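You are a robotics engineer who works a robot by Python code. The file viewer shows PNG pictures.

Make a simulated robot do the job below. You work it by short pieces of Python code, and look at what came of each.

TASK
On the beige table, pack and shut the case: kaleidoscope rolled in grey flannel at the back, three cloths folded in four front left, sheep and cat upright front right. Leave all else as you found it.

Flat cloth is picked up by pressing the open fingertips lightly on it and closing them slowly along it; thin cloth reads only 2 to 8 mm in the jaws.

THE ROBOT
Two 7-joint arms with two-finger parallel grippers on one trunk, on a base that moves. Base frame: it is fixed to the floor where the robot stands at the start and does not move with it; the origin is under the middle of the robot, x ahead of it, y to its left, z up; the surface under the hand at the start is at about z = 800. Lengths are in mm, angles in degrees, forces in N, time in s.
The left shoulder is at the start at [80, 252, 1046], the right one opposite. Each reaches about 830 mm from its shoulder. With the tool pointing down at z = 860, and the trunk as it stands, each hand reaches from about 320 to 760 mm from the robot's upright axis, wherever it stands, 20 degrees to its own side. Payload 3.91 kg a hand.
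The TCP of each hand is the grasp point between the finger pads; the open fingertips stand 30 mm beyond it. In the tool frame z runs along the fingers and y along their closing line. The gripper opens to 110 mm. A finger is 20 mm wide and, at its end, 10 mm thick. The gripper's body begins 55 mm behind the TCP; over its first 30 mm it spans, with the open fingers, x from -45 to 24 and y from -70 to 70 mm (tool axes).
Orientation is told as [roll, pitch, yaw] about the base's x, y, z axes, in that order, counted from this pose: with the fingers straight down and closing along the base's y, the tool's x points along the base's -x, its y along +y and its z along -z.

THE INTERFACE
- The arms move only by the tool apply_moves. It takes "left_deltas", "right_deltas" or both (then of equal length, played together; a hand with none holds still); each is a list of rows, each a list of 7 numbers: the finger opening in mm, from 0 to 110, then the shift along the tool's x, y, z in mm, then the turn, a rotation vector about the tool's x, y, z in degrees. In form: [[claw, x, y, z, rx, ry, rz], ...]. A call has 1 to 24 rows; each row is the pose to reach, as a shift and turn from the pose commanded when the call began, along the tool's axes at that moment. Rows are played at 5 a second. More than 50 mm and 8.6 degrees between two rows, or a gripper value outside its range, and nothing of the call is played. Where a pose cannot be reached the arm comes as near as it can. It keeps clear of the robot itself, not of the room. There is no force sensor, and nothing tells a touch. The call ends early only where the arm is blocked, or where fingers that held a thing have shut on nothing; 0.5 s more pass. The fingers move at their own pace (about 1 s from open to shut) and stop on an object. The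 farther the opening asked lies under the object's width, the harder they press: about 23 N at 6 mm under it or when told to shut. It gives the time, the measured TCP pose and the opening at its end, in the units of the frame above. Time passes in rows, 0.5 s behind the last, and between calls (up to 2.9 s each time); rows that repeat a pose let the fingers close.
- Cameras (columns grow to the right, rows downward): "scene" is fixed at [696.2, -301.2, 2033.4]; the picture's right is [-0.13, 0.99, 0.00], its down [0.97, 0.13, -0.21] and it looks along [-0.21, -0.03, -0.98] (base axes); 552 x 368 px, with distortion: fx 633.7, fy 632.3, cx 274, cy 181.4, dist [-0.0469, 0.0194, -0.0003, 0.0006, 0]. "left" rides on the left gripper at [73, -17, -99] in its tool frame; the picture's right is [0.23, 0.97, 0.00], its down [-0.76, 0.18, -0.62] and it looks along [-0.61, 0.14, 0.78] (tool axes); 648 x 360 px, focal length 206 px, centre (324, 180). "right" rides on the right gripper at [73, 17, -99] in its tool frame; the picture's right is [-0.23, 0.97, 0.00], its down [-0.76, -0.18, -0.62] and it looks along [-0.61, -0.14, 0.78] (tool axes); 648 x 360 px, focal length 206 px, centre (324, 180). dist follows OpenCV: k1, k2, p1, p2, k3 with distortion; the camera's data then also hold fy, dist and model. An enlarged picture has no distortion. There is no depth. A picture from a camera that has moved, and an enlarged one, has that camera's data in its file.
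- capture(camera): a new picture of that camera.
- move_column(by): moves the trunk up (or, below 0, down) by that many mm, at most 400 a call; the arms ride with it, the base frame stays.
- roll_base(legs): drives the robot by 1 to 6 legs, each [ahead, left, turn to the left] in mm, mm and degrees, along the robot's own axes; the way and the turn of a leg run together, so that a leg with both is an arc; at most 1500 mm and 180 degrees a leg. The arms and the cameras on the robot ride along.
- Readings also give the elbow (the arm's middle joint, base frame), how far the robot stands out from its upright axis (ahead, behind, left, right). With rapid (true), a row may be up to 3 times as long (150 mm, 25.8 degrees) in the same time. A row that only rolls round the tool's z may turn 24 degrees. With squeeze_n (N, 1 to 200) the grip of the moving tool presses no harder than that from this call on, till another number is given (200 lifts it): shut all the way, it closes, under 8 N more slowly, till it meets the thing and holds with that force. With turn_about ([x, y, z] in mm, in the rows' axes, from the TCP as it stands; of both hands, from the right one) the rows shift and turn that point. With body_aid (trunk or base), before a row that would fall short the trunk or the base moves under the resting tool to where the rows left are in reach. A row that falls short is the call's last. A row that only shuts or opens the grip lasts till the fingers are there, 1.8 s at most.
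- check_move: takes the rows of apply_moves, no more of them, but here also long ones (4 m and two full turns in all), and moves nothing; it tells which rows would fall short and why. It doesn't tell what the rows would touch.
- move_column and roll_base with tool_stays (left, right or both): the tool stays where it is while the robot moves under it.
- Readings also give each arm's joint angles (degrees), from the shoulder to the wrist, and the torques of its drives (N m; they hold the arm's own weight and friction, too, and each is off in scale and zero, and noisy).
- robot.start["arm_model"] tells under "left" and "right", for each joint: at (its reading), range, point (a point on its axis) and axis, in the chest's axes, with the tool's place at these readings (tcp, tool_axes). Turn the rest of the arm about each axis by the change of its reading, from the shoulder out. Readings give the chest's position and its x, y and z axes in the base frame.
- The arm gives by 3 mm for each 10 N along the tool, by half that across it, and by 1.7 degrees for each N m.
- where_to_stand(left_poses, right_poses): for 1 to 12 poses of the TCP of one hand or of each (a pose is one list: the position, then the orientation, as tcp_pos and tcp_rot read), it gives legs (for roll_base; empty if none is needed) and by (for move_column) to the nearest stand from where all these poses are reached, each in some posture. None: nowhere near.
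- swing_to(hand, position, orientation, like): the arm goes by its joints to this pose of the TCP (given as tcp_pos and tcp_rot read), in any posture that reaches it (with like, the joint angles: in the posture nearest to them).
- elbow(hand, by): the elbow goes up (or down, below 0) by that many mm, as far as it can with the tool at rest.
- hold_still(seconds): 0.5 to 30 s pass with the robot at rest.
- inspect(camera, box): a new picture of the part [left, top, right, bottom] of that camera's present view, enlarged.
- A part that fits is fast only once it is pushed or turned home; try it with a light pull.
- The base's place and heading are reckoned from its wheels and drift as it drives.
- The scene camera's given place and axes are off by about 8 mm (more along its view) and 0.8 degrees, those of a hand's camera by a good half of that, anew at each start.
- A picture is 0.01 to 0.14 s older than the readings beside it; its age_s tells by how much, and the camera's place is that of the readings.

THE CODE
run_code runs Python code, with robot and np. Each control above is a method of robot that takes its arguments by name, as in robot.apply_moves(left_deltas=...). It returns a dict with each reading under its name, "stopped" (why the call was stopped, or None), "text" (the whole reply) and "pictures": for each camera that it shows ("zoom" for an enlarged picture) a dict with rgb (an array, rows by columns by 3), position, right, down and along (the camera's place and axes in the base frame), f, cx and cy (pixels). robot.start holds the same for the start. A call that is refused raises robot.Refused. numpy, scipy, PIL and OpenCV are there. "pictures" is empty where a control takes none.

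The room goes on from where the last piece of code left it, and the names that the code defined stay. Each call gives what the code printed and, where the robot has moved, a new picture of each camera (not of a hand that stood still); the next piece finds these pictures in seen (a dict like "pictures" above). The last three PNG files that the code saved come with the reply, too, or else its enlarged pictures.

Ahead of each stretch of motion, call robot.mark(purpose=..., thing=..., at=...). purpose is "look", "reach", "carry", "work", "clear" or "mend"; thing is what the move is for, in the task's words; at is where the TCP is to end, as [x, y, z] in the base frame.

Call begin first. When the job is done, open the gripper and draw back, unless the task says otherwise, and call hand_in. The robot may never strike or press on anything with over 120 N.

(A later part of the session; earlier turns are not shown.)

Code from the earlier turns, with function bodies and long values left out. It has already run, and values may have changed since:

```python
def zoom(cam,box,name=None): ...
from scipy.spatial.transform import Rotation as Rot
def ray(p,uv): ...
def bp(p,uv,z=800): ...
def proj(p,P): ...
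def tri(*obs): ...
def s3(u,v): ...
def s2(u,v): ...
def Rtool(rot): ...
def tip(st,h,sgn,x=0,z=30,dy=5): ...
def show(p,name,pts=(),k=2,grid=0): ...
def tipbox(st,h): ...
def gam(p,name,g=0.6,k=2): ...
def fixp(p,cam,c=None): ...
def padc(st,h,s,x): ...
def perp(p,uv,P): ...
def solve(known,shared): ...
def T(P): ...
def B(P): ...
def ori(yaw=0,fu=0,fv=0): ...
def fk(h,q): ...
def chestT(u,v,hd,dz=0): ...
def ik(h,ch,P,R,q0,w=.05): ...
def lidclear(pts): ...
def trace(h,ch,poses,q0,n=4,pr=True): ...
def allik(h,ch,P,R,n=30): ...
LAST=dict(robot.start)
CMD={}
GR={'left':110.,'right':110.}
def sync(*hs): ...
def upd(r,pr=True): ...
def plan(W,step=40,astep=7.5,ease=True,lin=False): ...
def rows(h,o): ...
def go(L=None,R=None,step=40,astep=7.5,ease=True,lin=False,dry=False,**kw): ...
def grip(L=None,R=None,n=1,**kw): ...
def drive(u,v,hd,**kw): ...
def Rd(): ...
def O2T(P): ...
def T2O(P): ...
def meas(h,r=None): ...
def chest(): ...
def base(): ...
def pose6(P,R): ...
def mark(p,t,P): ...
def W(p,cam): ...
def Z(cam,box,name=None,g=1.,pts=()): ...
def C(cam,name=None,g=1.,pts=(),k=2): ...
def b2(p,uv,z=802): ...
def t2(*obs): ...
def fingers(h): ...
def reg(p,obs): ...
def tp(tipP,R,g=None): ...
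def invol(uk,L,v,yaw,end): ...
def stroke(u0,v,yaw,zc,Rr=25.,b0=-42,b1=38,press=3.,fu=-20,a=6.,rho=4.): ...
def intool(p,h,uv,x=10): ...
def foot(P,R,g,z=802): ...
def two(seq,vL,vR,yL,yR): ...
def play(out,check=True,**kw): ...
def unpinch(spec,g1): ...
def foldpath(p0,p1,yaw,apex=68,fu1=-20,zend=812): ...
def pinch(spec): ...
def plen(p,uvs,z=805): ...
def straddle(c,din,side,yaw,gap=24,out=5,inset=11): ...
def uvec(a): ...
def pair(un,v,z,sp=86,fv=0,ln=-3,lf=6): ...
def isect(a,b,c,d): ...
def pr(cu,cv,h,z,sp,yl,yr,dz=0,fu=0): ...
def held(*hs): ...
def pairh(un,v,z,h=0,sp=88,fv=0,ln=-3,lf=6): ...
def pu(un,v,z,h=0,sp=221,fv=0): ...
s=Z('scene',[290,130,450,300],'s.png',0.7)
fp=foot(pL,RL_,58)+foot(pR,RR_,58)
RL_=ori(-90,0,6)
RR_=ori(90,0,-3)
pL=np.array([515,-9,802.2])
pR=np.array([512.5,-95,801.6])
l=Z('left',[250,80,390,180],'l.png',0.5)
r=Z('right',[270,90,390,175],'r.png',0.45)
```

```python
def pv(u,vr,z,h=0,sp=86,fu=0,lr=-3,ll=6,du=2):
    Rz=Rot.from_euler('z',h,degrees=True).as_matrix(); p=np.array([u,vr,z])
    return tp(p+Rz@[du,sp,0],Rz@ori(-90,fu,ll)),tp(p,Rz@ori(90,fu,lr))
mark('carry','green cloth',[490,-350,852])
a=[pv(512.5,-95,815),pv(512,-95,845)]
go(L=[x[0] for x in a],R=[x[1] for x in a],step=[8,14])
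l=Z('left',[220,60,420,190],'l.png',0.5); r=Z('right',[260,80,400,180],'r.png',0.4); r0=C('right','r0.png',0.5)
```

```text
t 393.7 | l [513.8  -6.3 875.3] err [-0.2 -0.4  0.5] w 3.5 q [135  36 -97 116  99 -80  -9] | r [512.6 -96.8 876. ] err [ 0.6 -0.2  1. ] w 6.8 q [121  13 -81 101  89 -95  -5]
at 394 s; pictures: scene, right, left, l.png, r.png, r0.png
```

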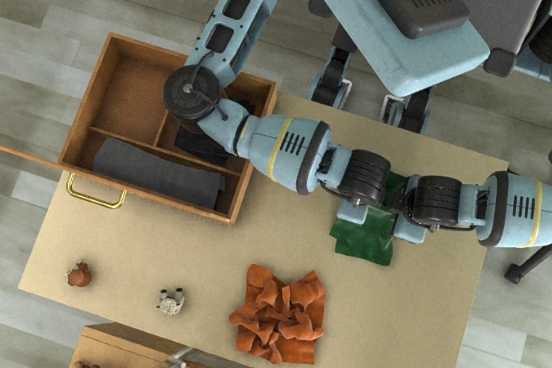

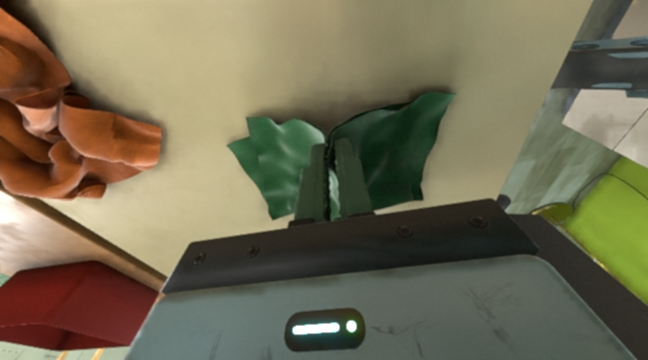

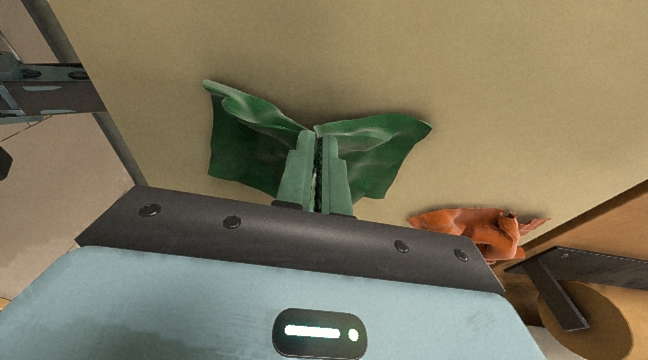

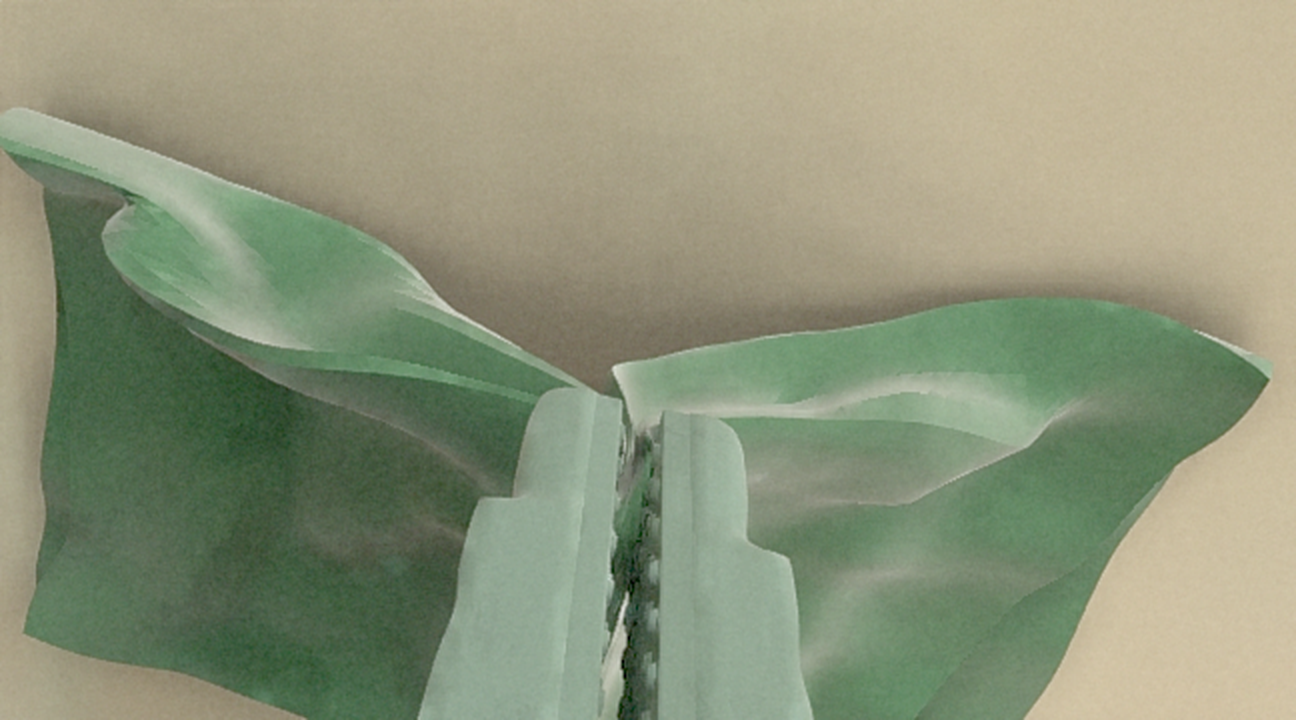

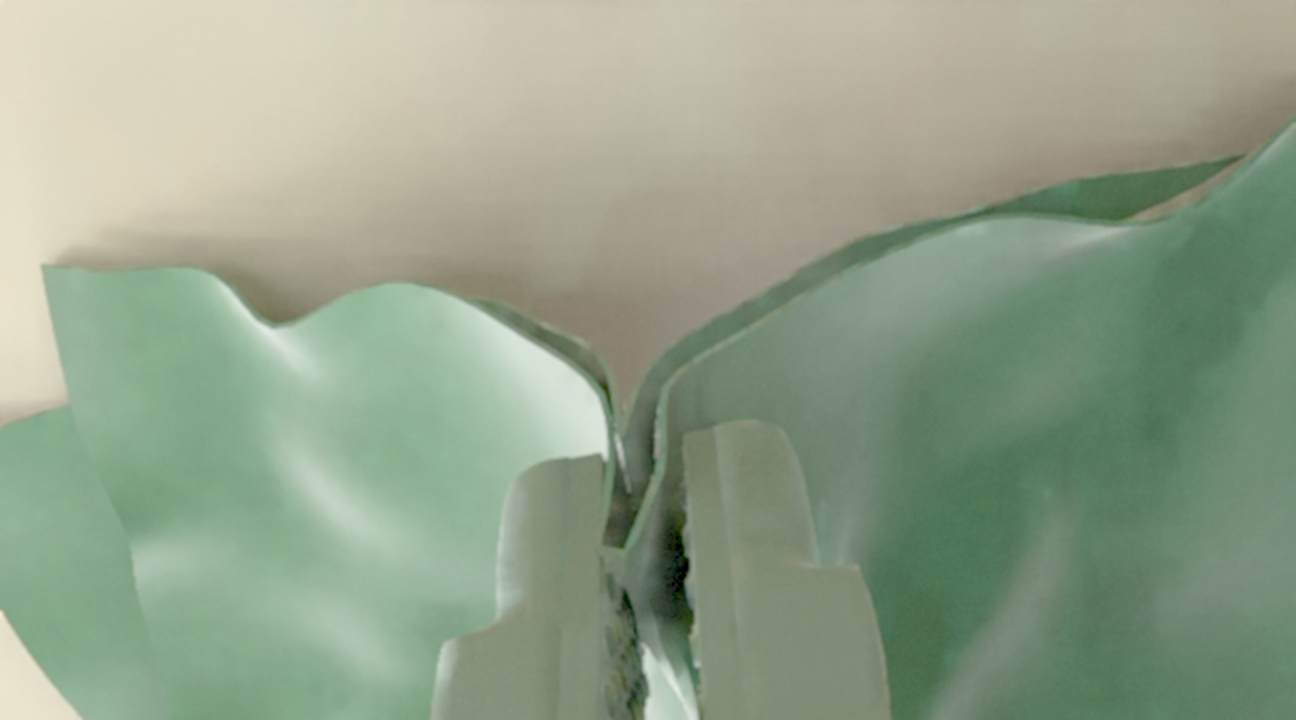

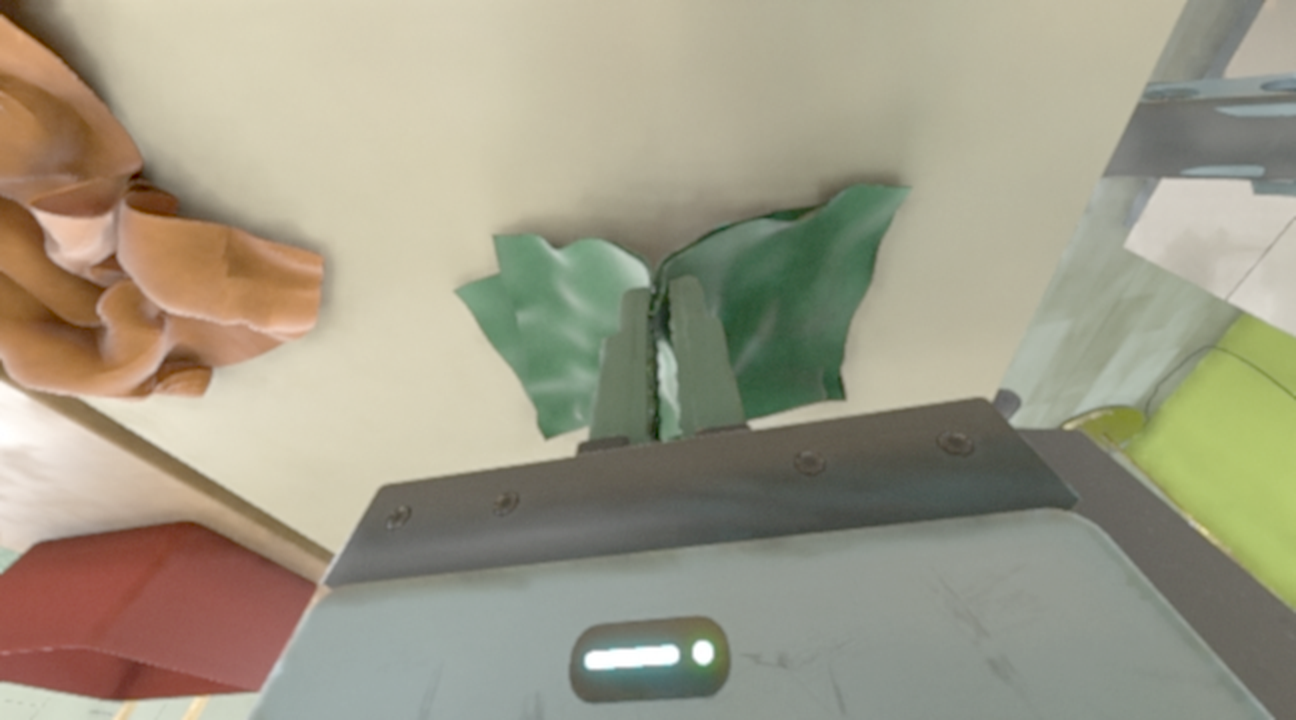

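```python
a=[pv(510,-95,885)]
go(L=[x[0] for x in a],R=[x[1] for x in a],step=14)
l=Z('left',[220,50,420,180],'l.png',0.5); r=Z('right',[260,70,400,170],'r.png',0.4)
```

```text
t 395.0 | l [511.2  -5.9 915.2] err [-0.8 -0.1  0.4] w 3.5 q [140  36 -96 115 104 -82 -10] | r [510.  -96.5 915.4] err [0.  0.1 0.4] w 6.8 q [125  12 -79 100  93 -98  -4]
at 395 s; pictures: scene, right, left, l.png, r.png
```

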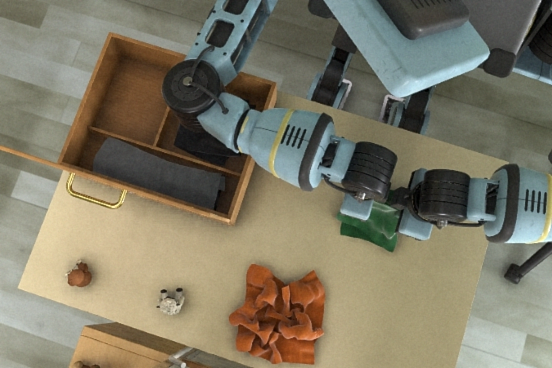

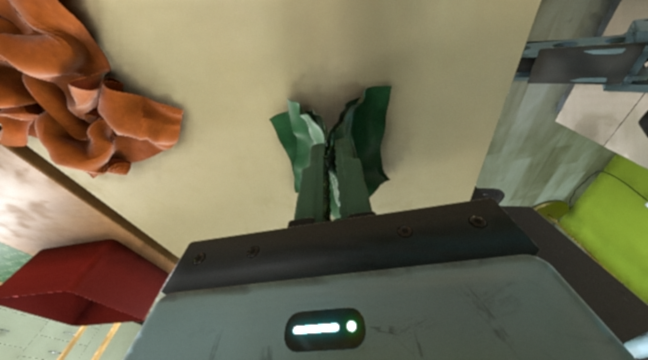

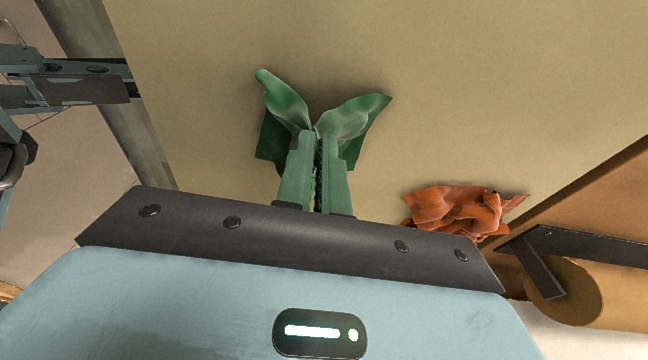

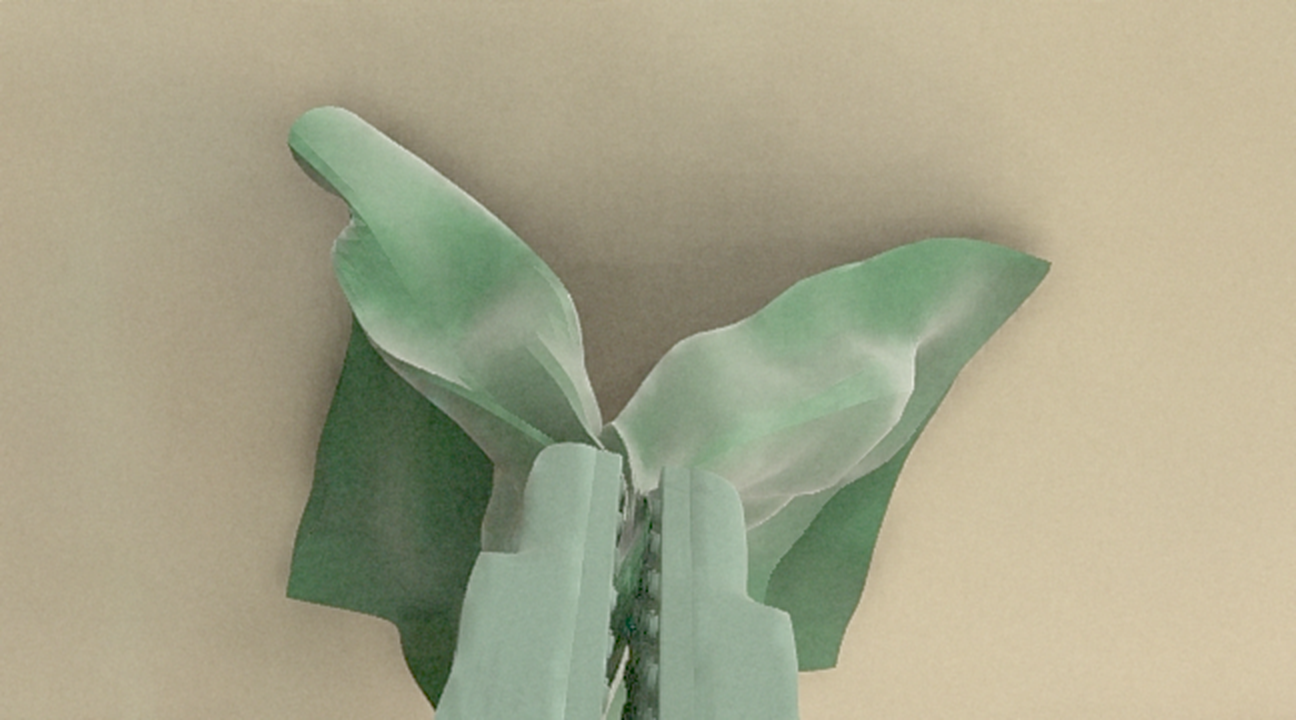

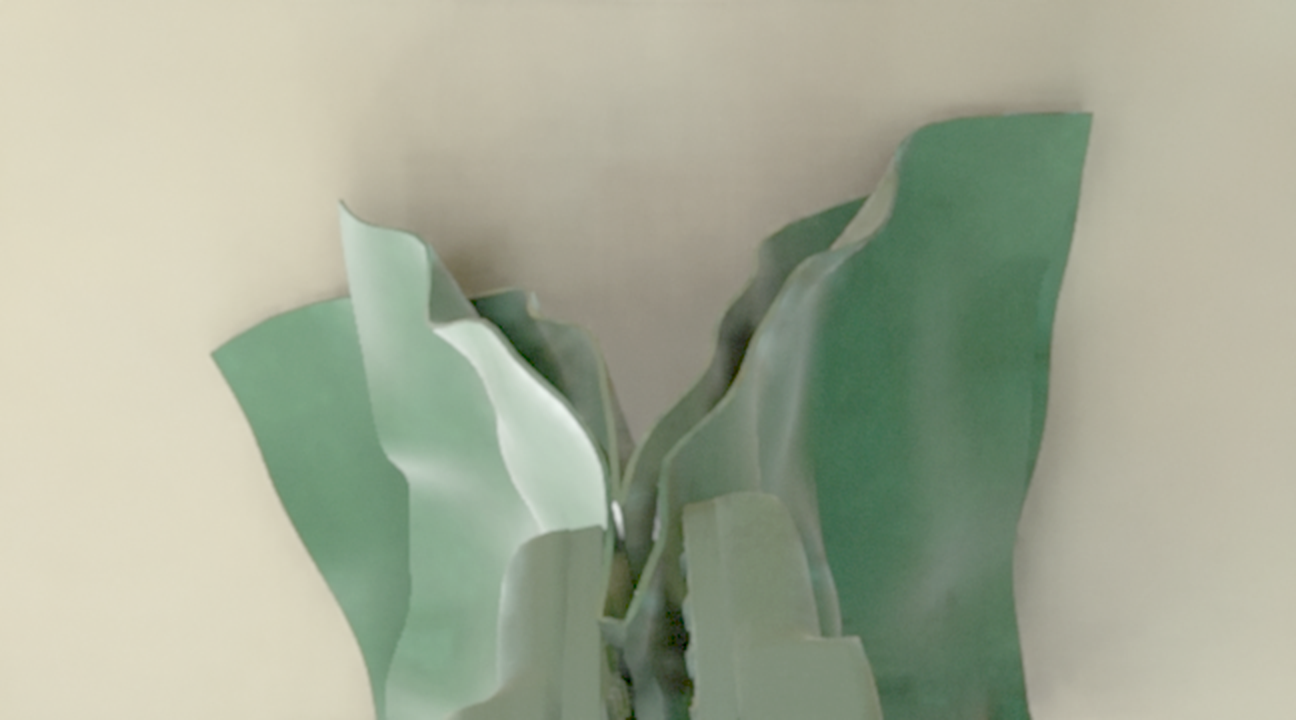

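```python
print(CMD,GR)
C('scene','s.png');C('left','l.png');C('right','r.png')
```

```text
{'left': (array([512. ,  -5.9, 914.8]), array([[-0. ,  1. ,  0. ],
       [ 1. ,  0. , -0.1],
       [-0.1, -0. , -1. ]])), 'right': (array([510. , -96.6, 915. ]), array([[-0. , -1. ,  0. ],
       [-1. ,  0. ,  0.1],
       [-0.1,  0. , -1. ]]))} {'left': 0, 'right': 0}
at 395 s; pictures: s.png, l.png, r.png
```

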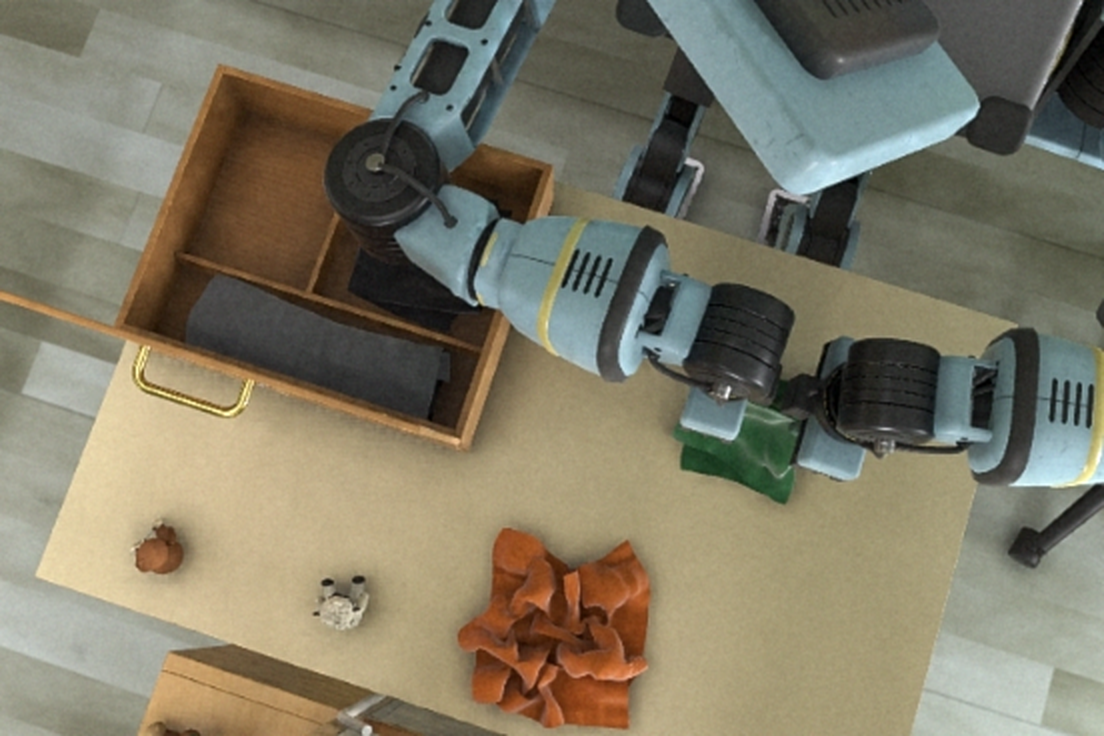

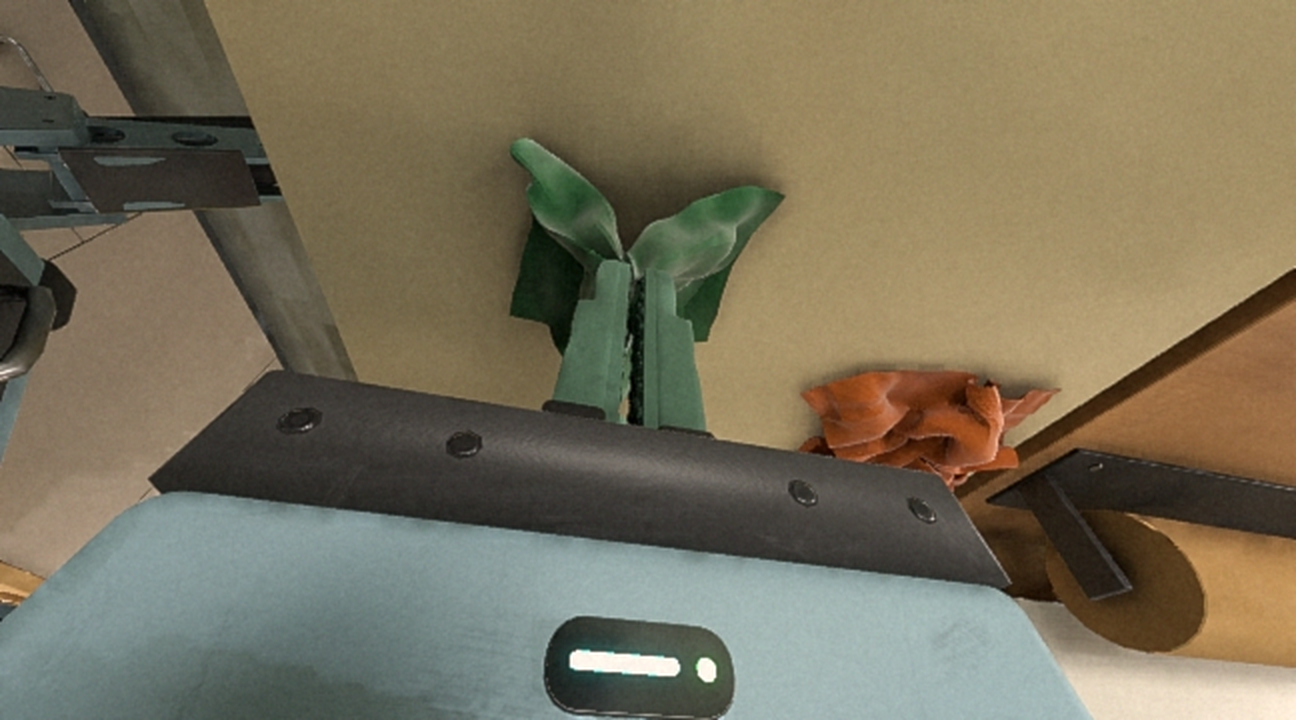

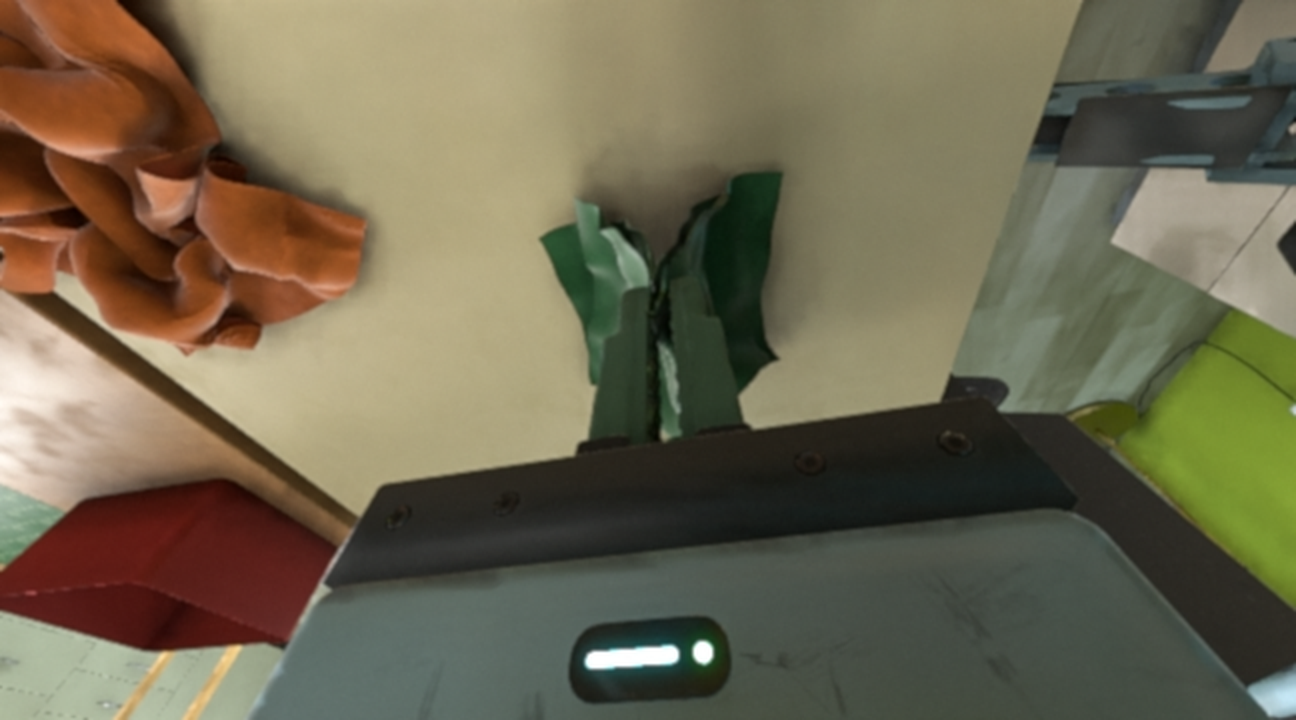

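```python
mark('carry','green cloth',[505,-95,980])
a=[pv(508,-95,945)]
go(L=[x[0] for x in a],R=[x[1] for x in a],step=18)
Z('left',[200,40,440,220],'l.png',0.7);Z('right',[200,40,440,220],'r.png',0.7)
```

```text
t 396.8 | l [509.7  -6.3 975.6] err [-0.3 -0.4  0.8] w 3.5 q [145  35 -91 112 112 -88 -10] | r [507.9 -95.9 975.2] err [-0.1  0.6  0.2] w 6.8 q [ 134   12  -78   97  102 -100   -5]
at 397 s; pictures: scene, right, left, l.png, r.png
```

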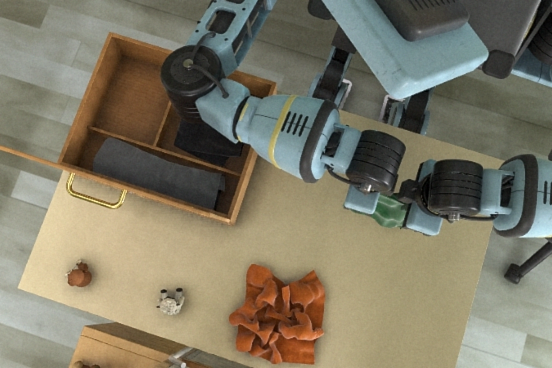

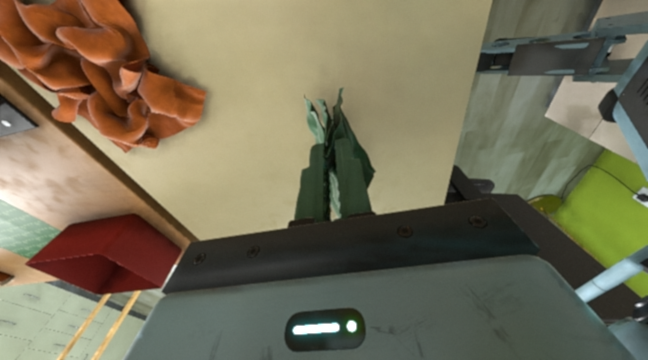

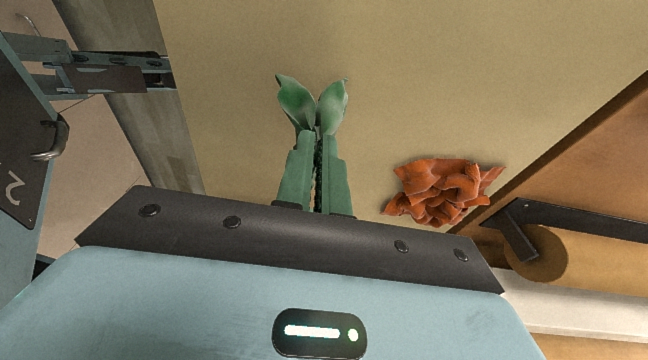

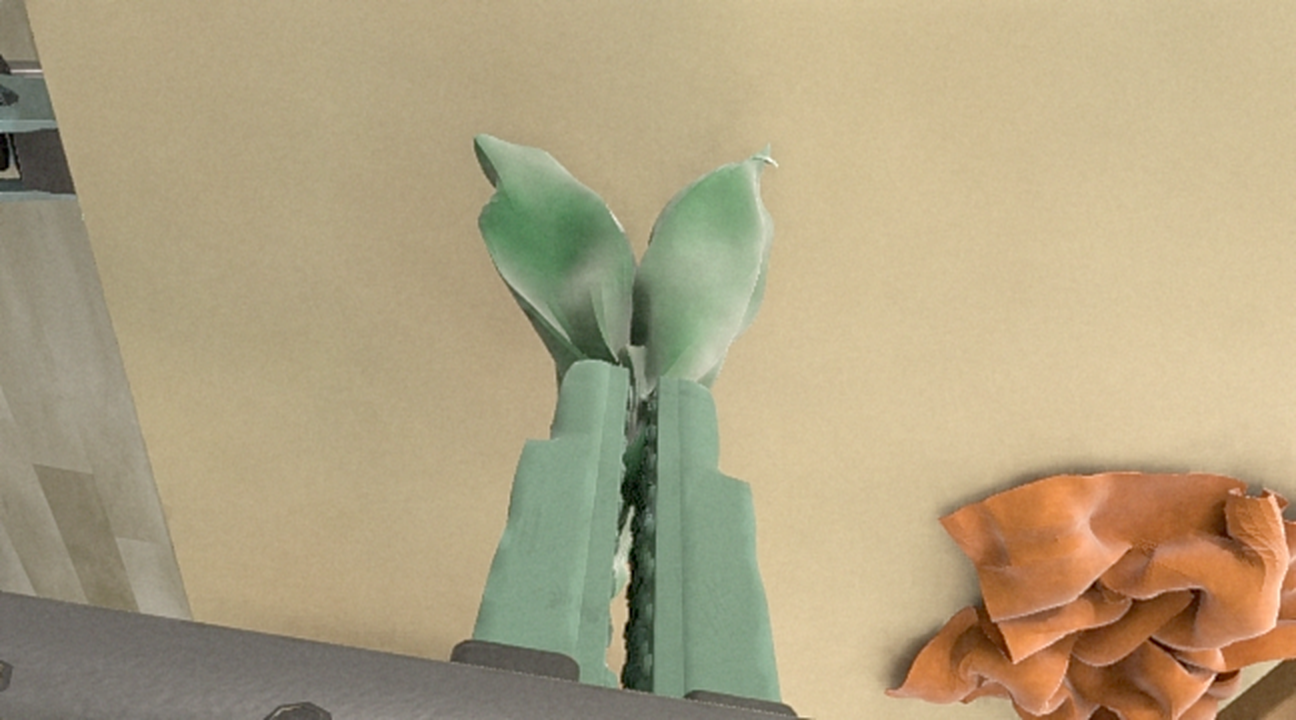

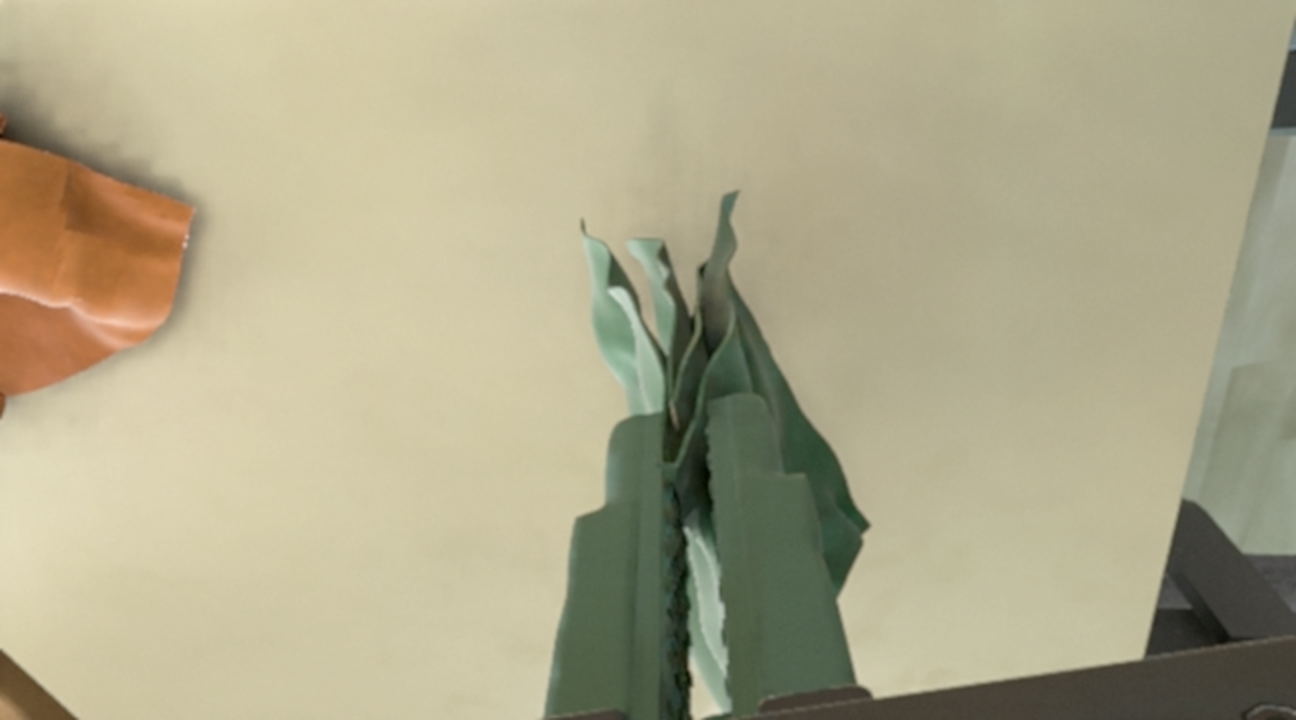

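```python
print(LAST.keys())
print({k:LAST[k] for k in LAST if 'stand' in k or 'out' in k})
qL=LAST['left_joint angles'];qR=LAST['right_joint angles']
for st in [(-20,-330,-2),(-10,-300,-10),(0,-330,-6)]:
    print(st); ch=chestT(*st)
    b=base(); 
    seq=[pv(st[0]+440,-440,1025,fu=3),pv(392,-440,1000,fu=8),pv(392,-440,925,fu=4),pv(492,-440,826,fu=12)]
    trace('left',ch,[s[0][:2] for s in seq],qL); trace('right',ch,[s[1][:2] for s in seq],qR)
```

```text
dict_keys(['stopped', 'text', 'clock', 'left_tcp_pos', 'left_tcp_rot', 'left_gripper_width', 'left_joint angles', 'left_joint torques', 'left_elbow', 'right_tcp_pos', 'right_tcp_rot', 'right_gripper_width', 'right_joint angles', 'right_joint torques', 'right_elbow', 'trunk travel left (down, up)', 'robot x, y, heading', 'stands out', 'chest position', 'chest axes', 'pictures', 'arm_model', "left joints allow a turn about the tool's z of", "right joints allow a turn about the tool's z of", 'left hand out of reach, approached as far as the arm can'])
{'stands out': [500.0, 320.0, 480.0, 350.0], "left joints allow a turn about the tool's z of": [160.0, -140.0], "right joints allow a turn about the tool's z of": [180.0, -160.0], 'left hand out of reach, approached as far as the arm can': "row 1 (row 1: the arm would meet the robot's body; short by 19.0 mm and 2.0 degrees)"}
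(-20, -330, -2)
left [ 424. -351. 1055.] err 0.0 [149.  15. -87.  93. 119. -92.  -7.] elb [ 368.  -34. 1191.] lid 232
left [ 398. -351. 1030.] err 0.0 [146.  16. -88.  98. 122. -90.  -4.] elb [ 373.  -29. 1176.] lid 242
left [ 396. -351.  955.] err 0.0 [142.  17. -93. 106. 112. -81.  -0.] elb [ 383.  -24. 1149.] lid 245
left [ 500. -351.  855.] err 0.0 [128.  11. -99.  79. 110. -82. -23.] elb [ 402.  -57. 1071.] lid 106
right [ 422. -442. 1055.] err 0.0 [ 137.   28.  -72.  102.  112. -108.  -11.] elb [ 345. -723. 1127.] lid 235
right [ 396. -442. 1030.] err 0.0 [ 134.   29.  -72.  107.  115. -107.   -7.] elb [ 345. -731. 1111.] lid 244
right [ 394. -442.  955.] err 0.0 [ 127.   32.  -77.  116.  104. -100.   -6.] elb [ 343. -745. 1074.] lid 248
right [ 498. -442.  855.] err 0.0 [118.  24. -84.  88.  97. -97. -28.] elb [ 363. -705. 1022.] lid 109
(-10, -300, -10)
left [ 434. -351. 1055.] err 0.0 [150.  20. -88.  97. 120. -91.  -1.] elb [ 412.  -28. 1192.] lid 223
left [ 398. -351. 1030.] err 0.0 [148.  21. -88. 104. 122. -88.   4.] elb [ 417.  -25. 1179.] lid 238
left [ 396. -351.  955.] err 0.0 [143.  22. -94. 112. 112. -80.   8.] elb [ 428.  -23. 1153.] lid 241
left [ 500. -351.  855.] err 0.0 [ 129.   19. -100.   88.  109.  -80.  -14.] elb [ 446.  -39. 1076.] lid 106
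right [ 432. -442. 1055.] err 0.0 [ 137.   21.  -72.   96.  110. -109.  -19.] elb [ 315. -708. 1129.] lid 225
right [ 396. -442. 1030.] err 0.0 [ 134.   24.  -73.  103.  114. -108.  -14.] elb [ 312. -720. 1113.] lid 244
right [ 394. -442.  955.] err 0.0 [ 127.   27.  -77.  112.  104. -100.  -12.] elb [ 310. -736. 1074.] lid 248
right [ 498. -442.  855.] err 0.0 [119.  17. -84.  82.  97. -98. -34.] elb [ 336. -684. 1024.] lid 109
(0, -330, -6)
left [ 444. -351. 1055.] err 0.0 [150.  20. -88.  97. 120. -92.  -4.] elb [ 403.  -31. 1190.] lid 213
left [ 398. -351. 1030.] err 0.0 [148.  21. -88. 106. 123. -88.   2.] elb [ 407.  -25. 1180.] lid 240
left [ 396. -351.  955.] err 0.0 [143.  22. -93. 114. 112. -80.   6.] elb [ 417.  -23. 1153.] lid 243
left [ 500. -351.  855.] err 0.0 [129.  19. -99.  90. 109. -80. -16.] elb [ 437.  -43. 1076.] lid 106
right [ 442. -442. 1055.] err 0.0 [ 137.   22.  -72.   98.  111. -108.  -14.] elb [ 350. -719. 1130.] lid 215
right [ 396. -442. 1030.] err 0.0 [ 134.   25.  -72.  107.  116. -106.   -7.] elb [ 348. -733. 1115.] lid 244
right [ 394. -442.  955.] err 0.0 [128.  27. -77. 116. 105. -99.  -5.] elb [ 347. -747. 1077.] lid 248
right [ 498. -442.  855.] err 0.0 [119.  20. -84.  88.  98. -97. -27.] elb [ 366. -707. 1023.] lid 109
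at 397 s; pictures: none, as the robot has not moved
```

```python
pr_=C('right','r.png',0.8); ps=C('scene','s.png',0.8)
Z('right',[420,0,648,260],'r2.png',0.7)
```

```text
at 398 s; pictures: r.png, s.png, r2.png
```

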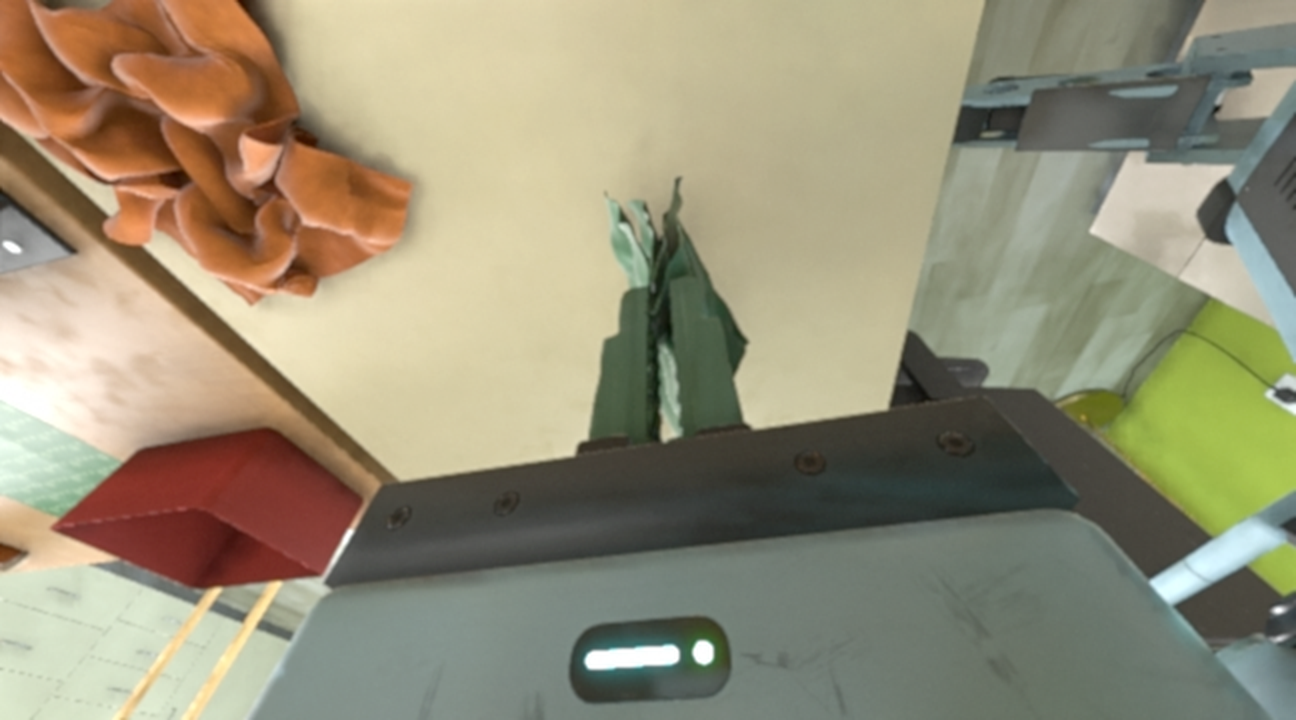

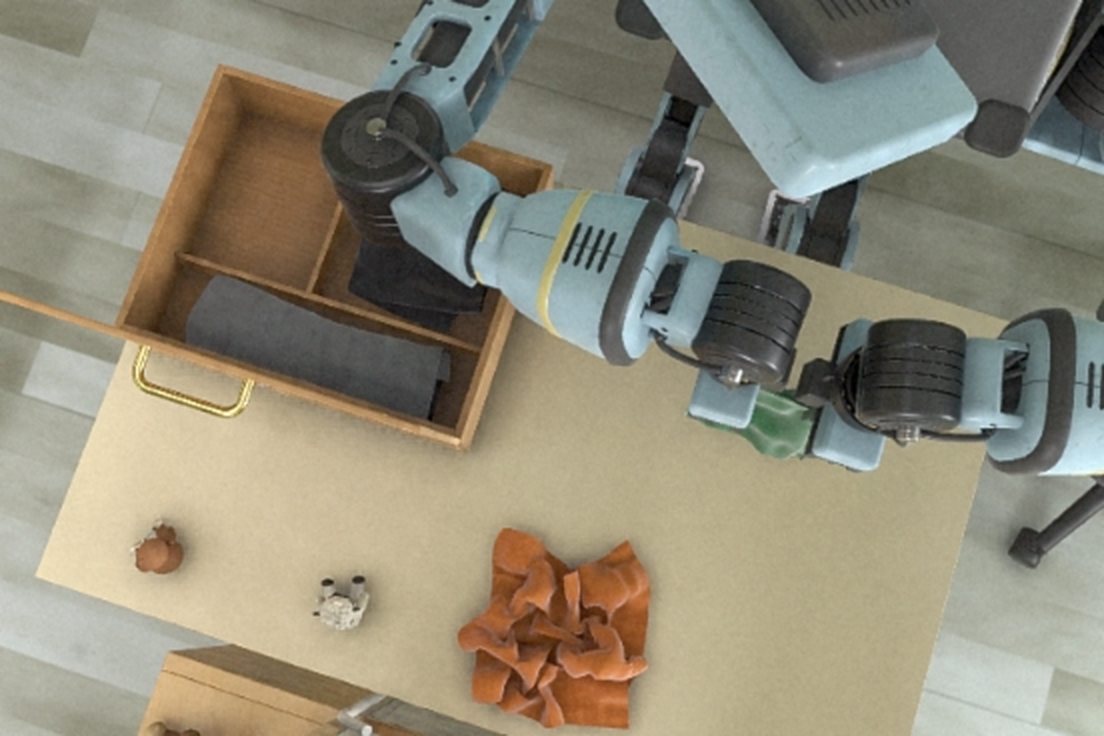

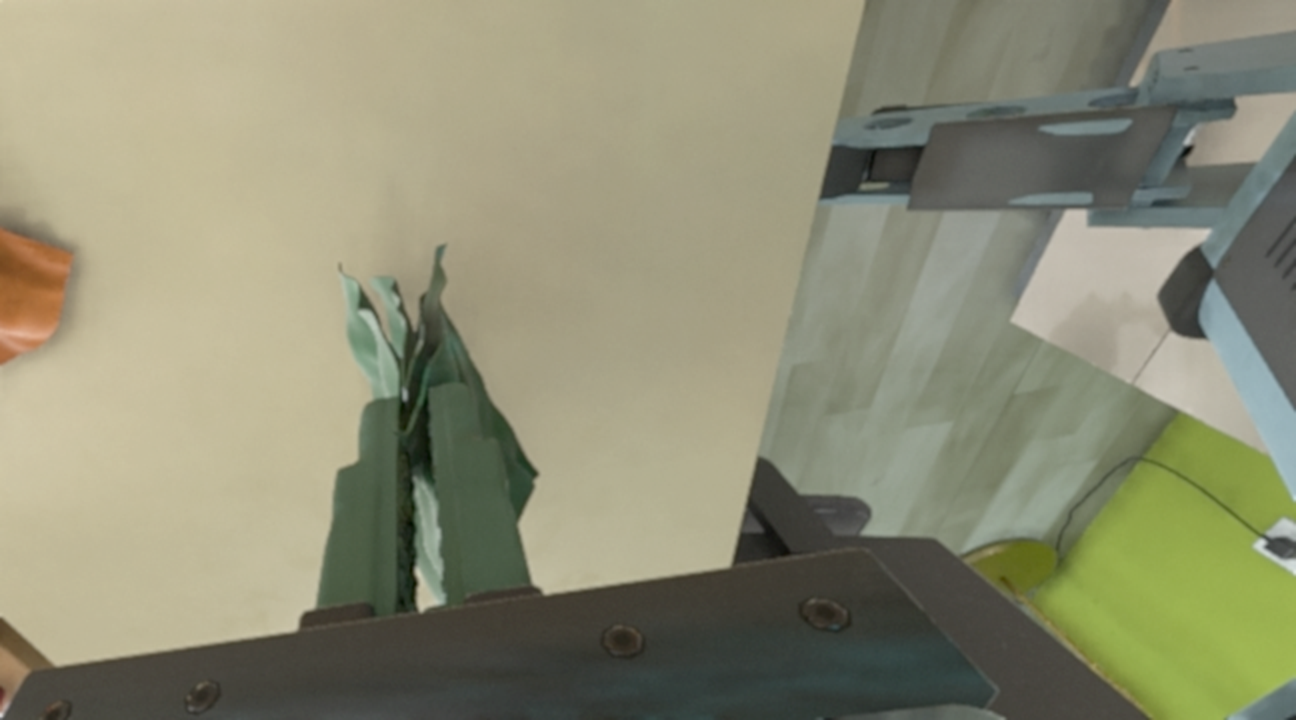

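```python
mark('carry','green cloth',[425,-400,1052])
a=[pv(505,-110,985,fu=1),pv(496,-180,1022,fu=3)]
go(L=[x[0] for x in a],R=[x[1] for x in a],step=26)
drive(-15,-312,-2.1)
print(CMD)
pl=C('left','l.png',0.7,pts=[(350,-300,900),(351,-633,900),(524,-488,847),(630,-298,900)]);pr_=C('right','r.png',0.7,pts=[(350,-300,900),(351,-633,900),(524,-488,847),(630,-298,900)])
```

```text
t 399.4 | l [ 499.1  -91.1 1052.1] err [-0.5 -0.2  0.3] w 3.5 q [151  19 -86  96 120 -94  -8] | r [ 497.4 -180.9 1052.3] err [-0.2  0.7  0.4] w 6.8 q [ 144   24  -78   99  116 -104  -11]
t 402.3 stopped None
  left [ 427.9 -309.9 1052.2] err [0. 0. 0.] w 3.5 q [151.  19. -86.  96. 120. -94.  -8.] elb [ 372.    6. 1177.]
  right [ 425.6 -400.1 1051.9] err [0. 0. 0.] w 6.8 q [ 144.   24.  -78.   99.  116. -104.  -11.] elb [ 345. -689. 1145.]
base [ -13.3 -310.5   -2.4]
{'left': (array([ 427.9, -309.9, 1052.2]), array([[ 0. ,  1. , -0.1],
       [ 1. , -0. , -0.1],
       [-0.1, -0.1, -1. ]])), 'right': (array([ 425.6, -400.1, 1051.9]), array([[-0. , -1. , -0. ],
       [-1. ,  0. ,  0.1],
       [-0.1,  0. , -1. ]]))}
at 403 s; pictures: scene, right, left, l.png, r.png
```

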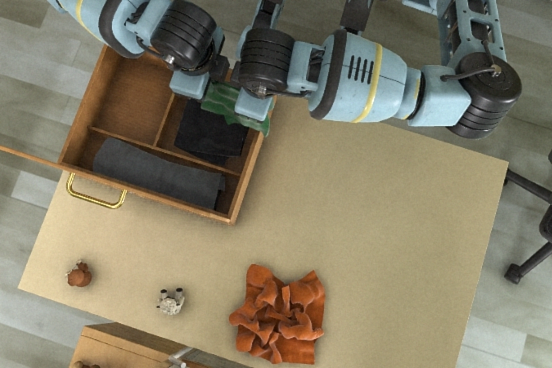

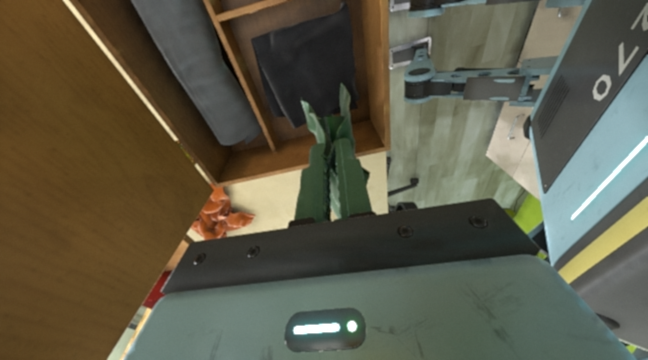

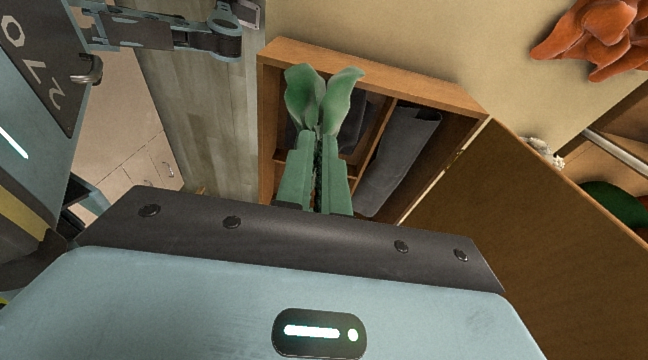

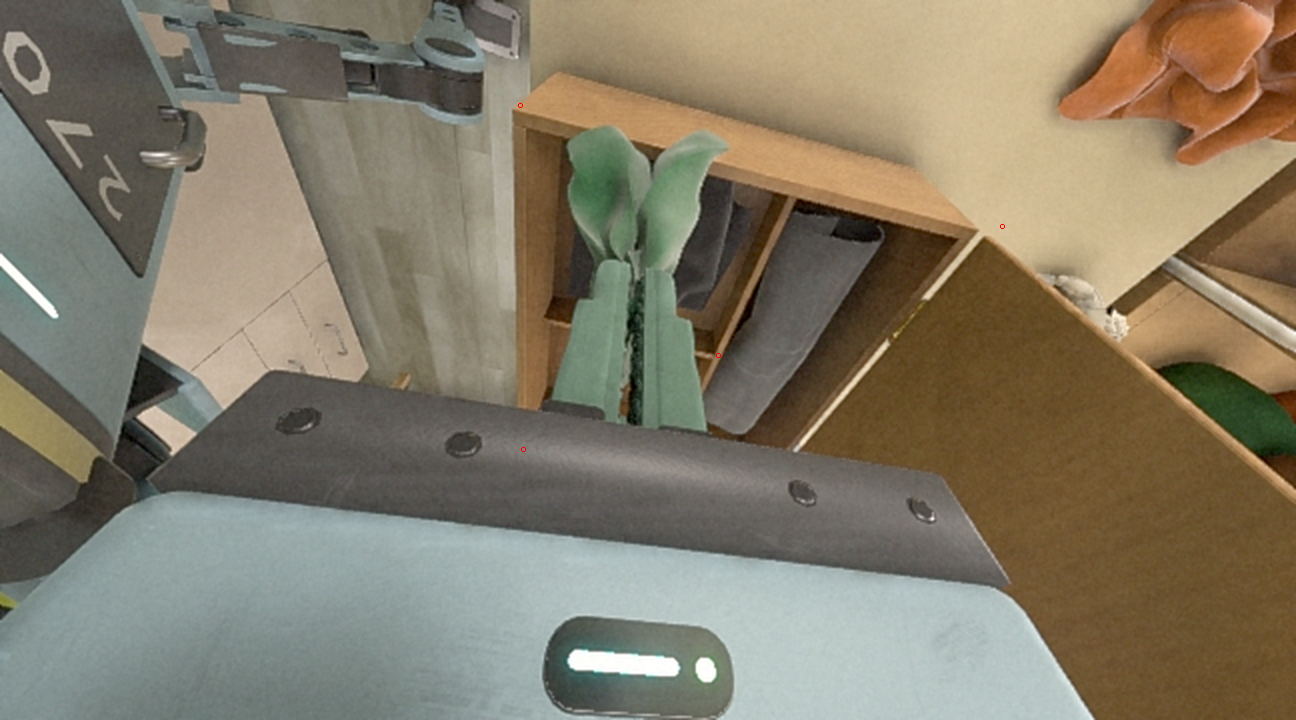

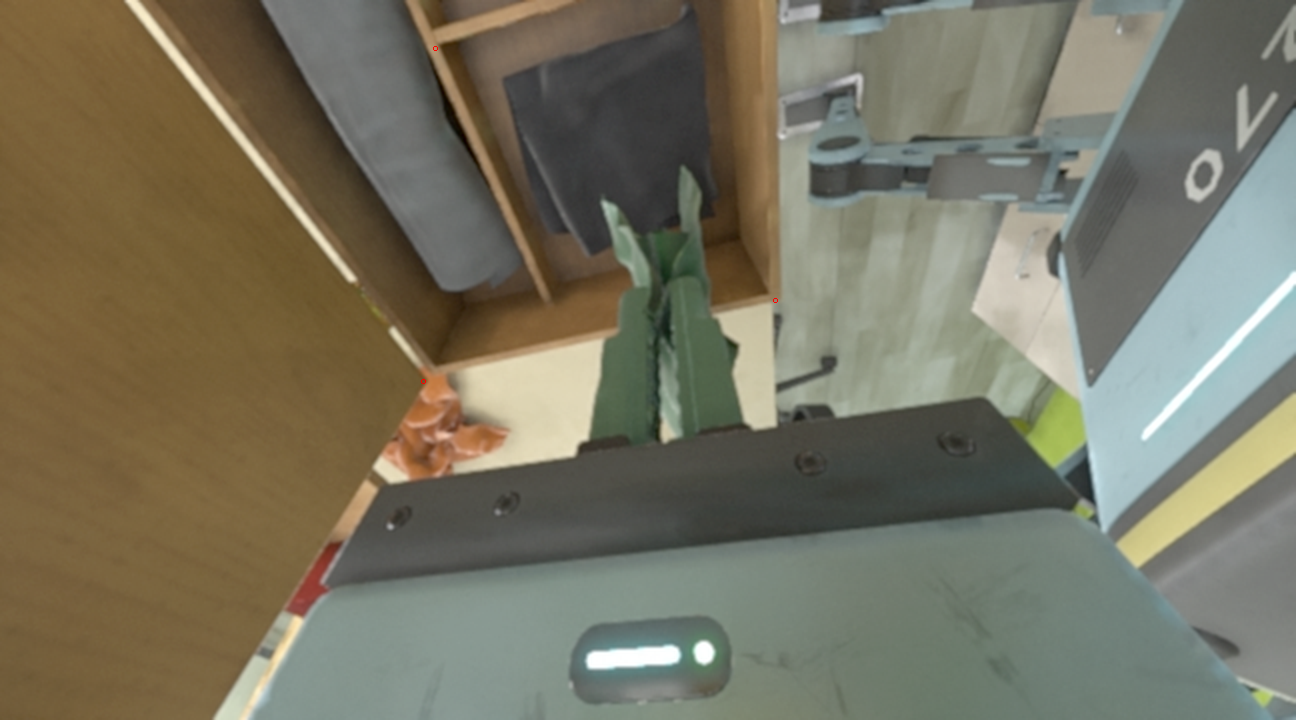

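```python
print(t2((pl,(514,110)),(pr_,(778,300))), t2((pl,(978,231)),(pr_,(432,372))))
zl=Z('left',[250,40,400,160],'l.png',0.6);zr=Z('right',[270,65,390,185],'r.png',0.6); zs=Z('scene',[160,50,300,170],'s.png',0.6)
```

```text
(array([ 348.3, -302. ,  902.4]), [0.7, 0.7]) (array([ 620. , -304. ,  898.6]), [0.1, 0.1])
at 403 s; pictures: l.png, r.png, s.png
```

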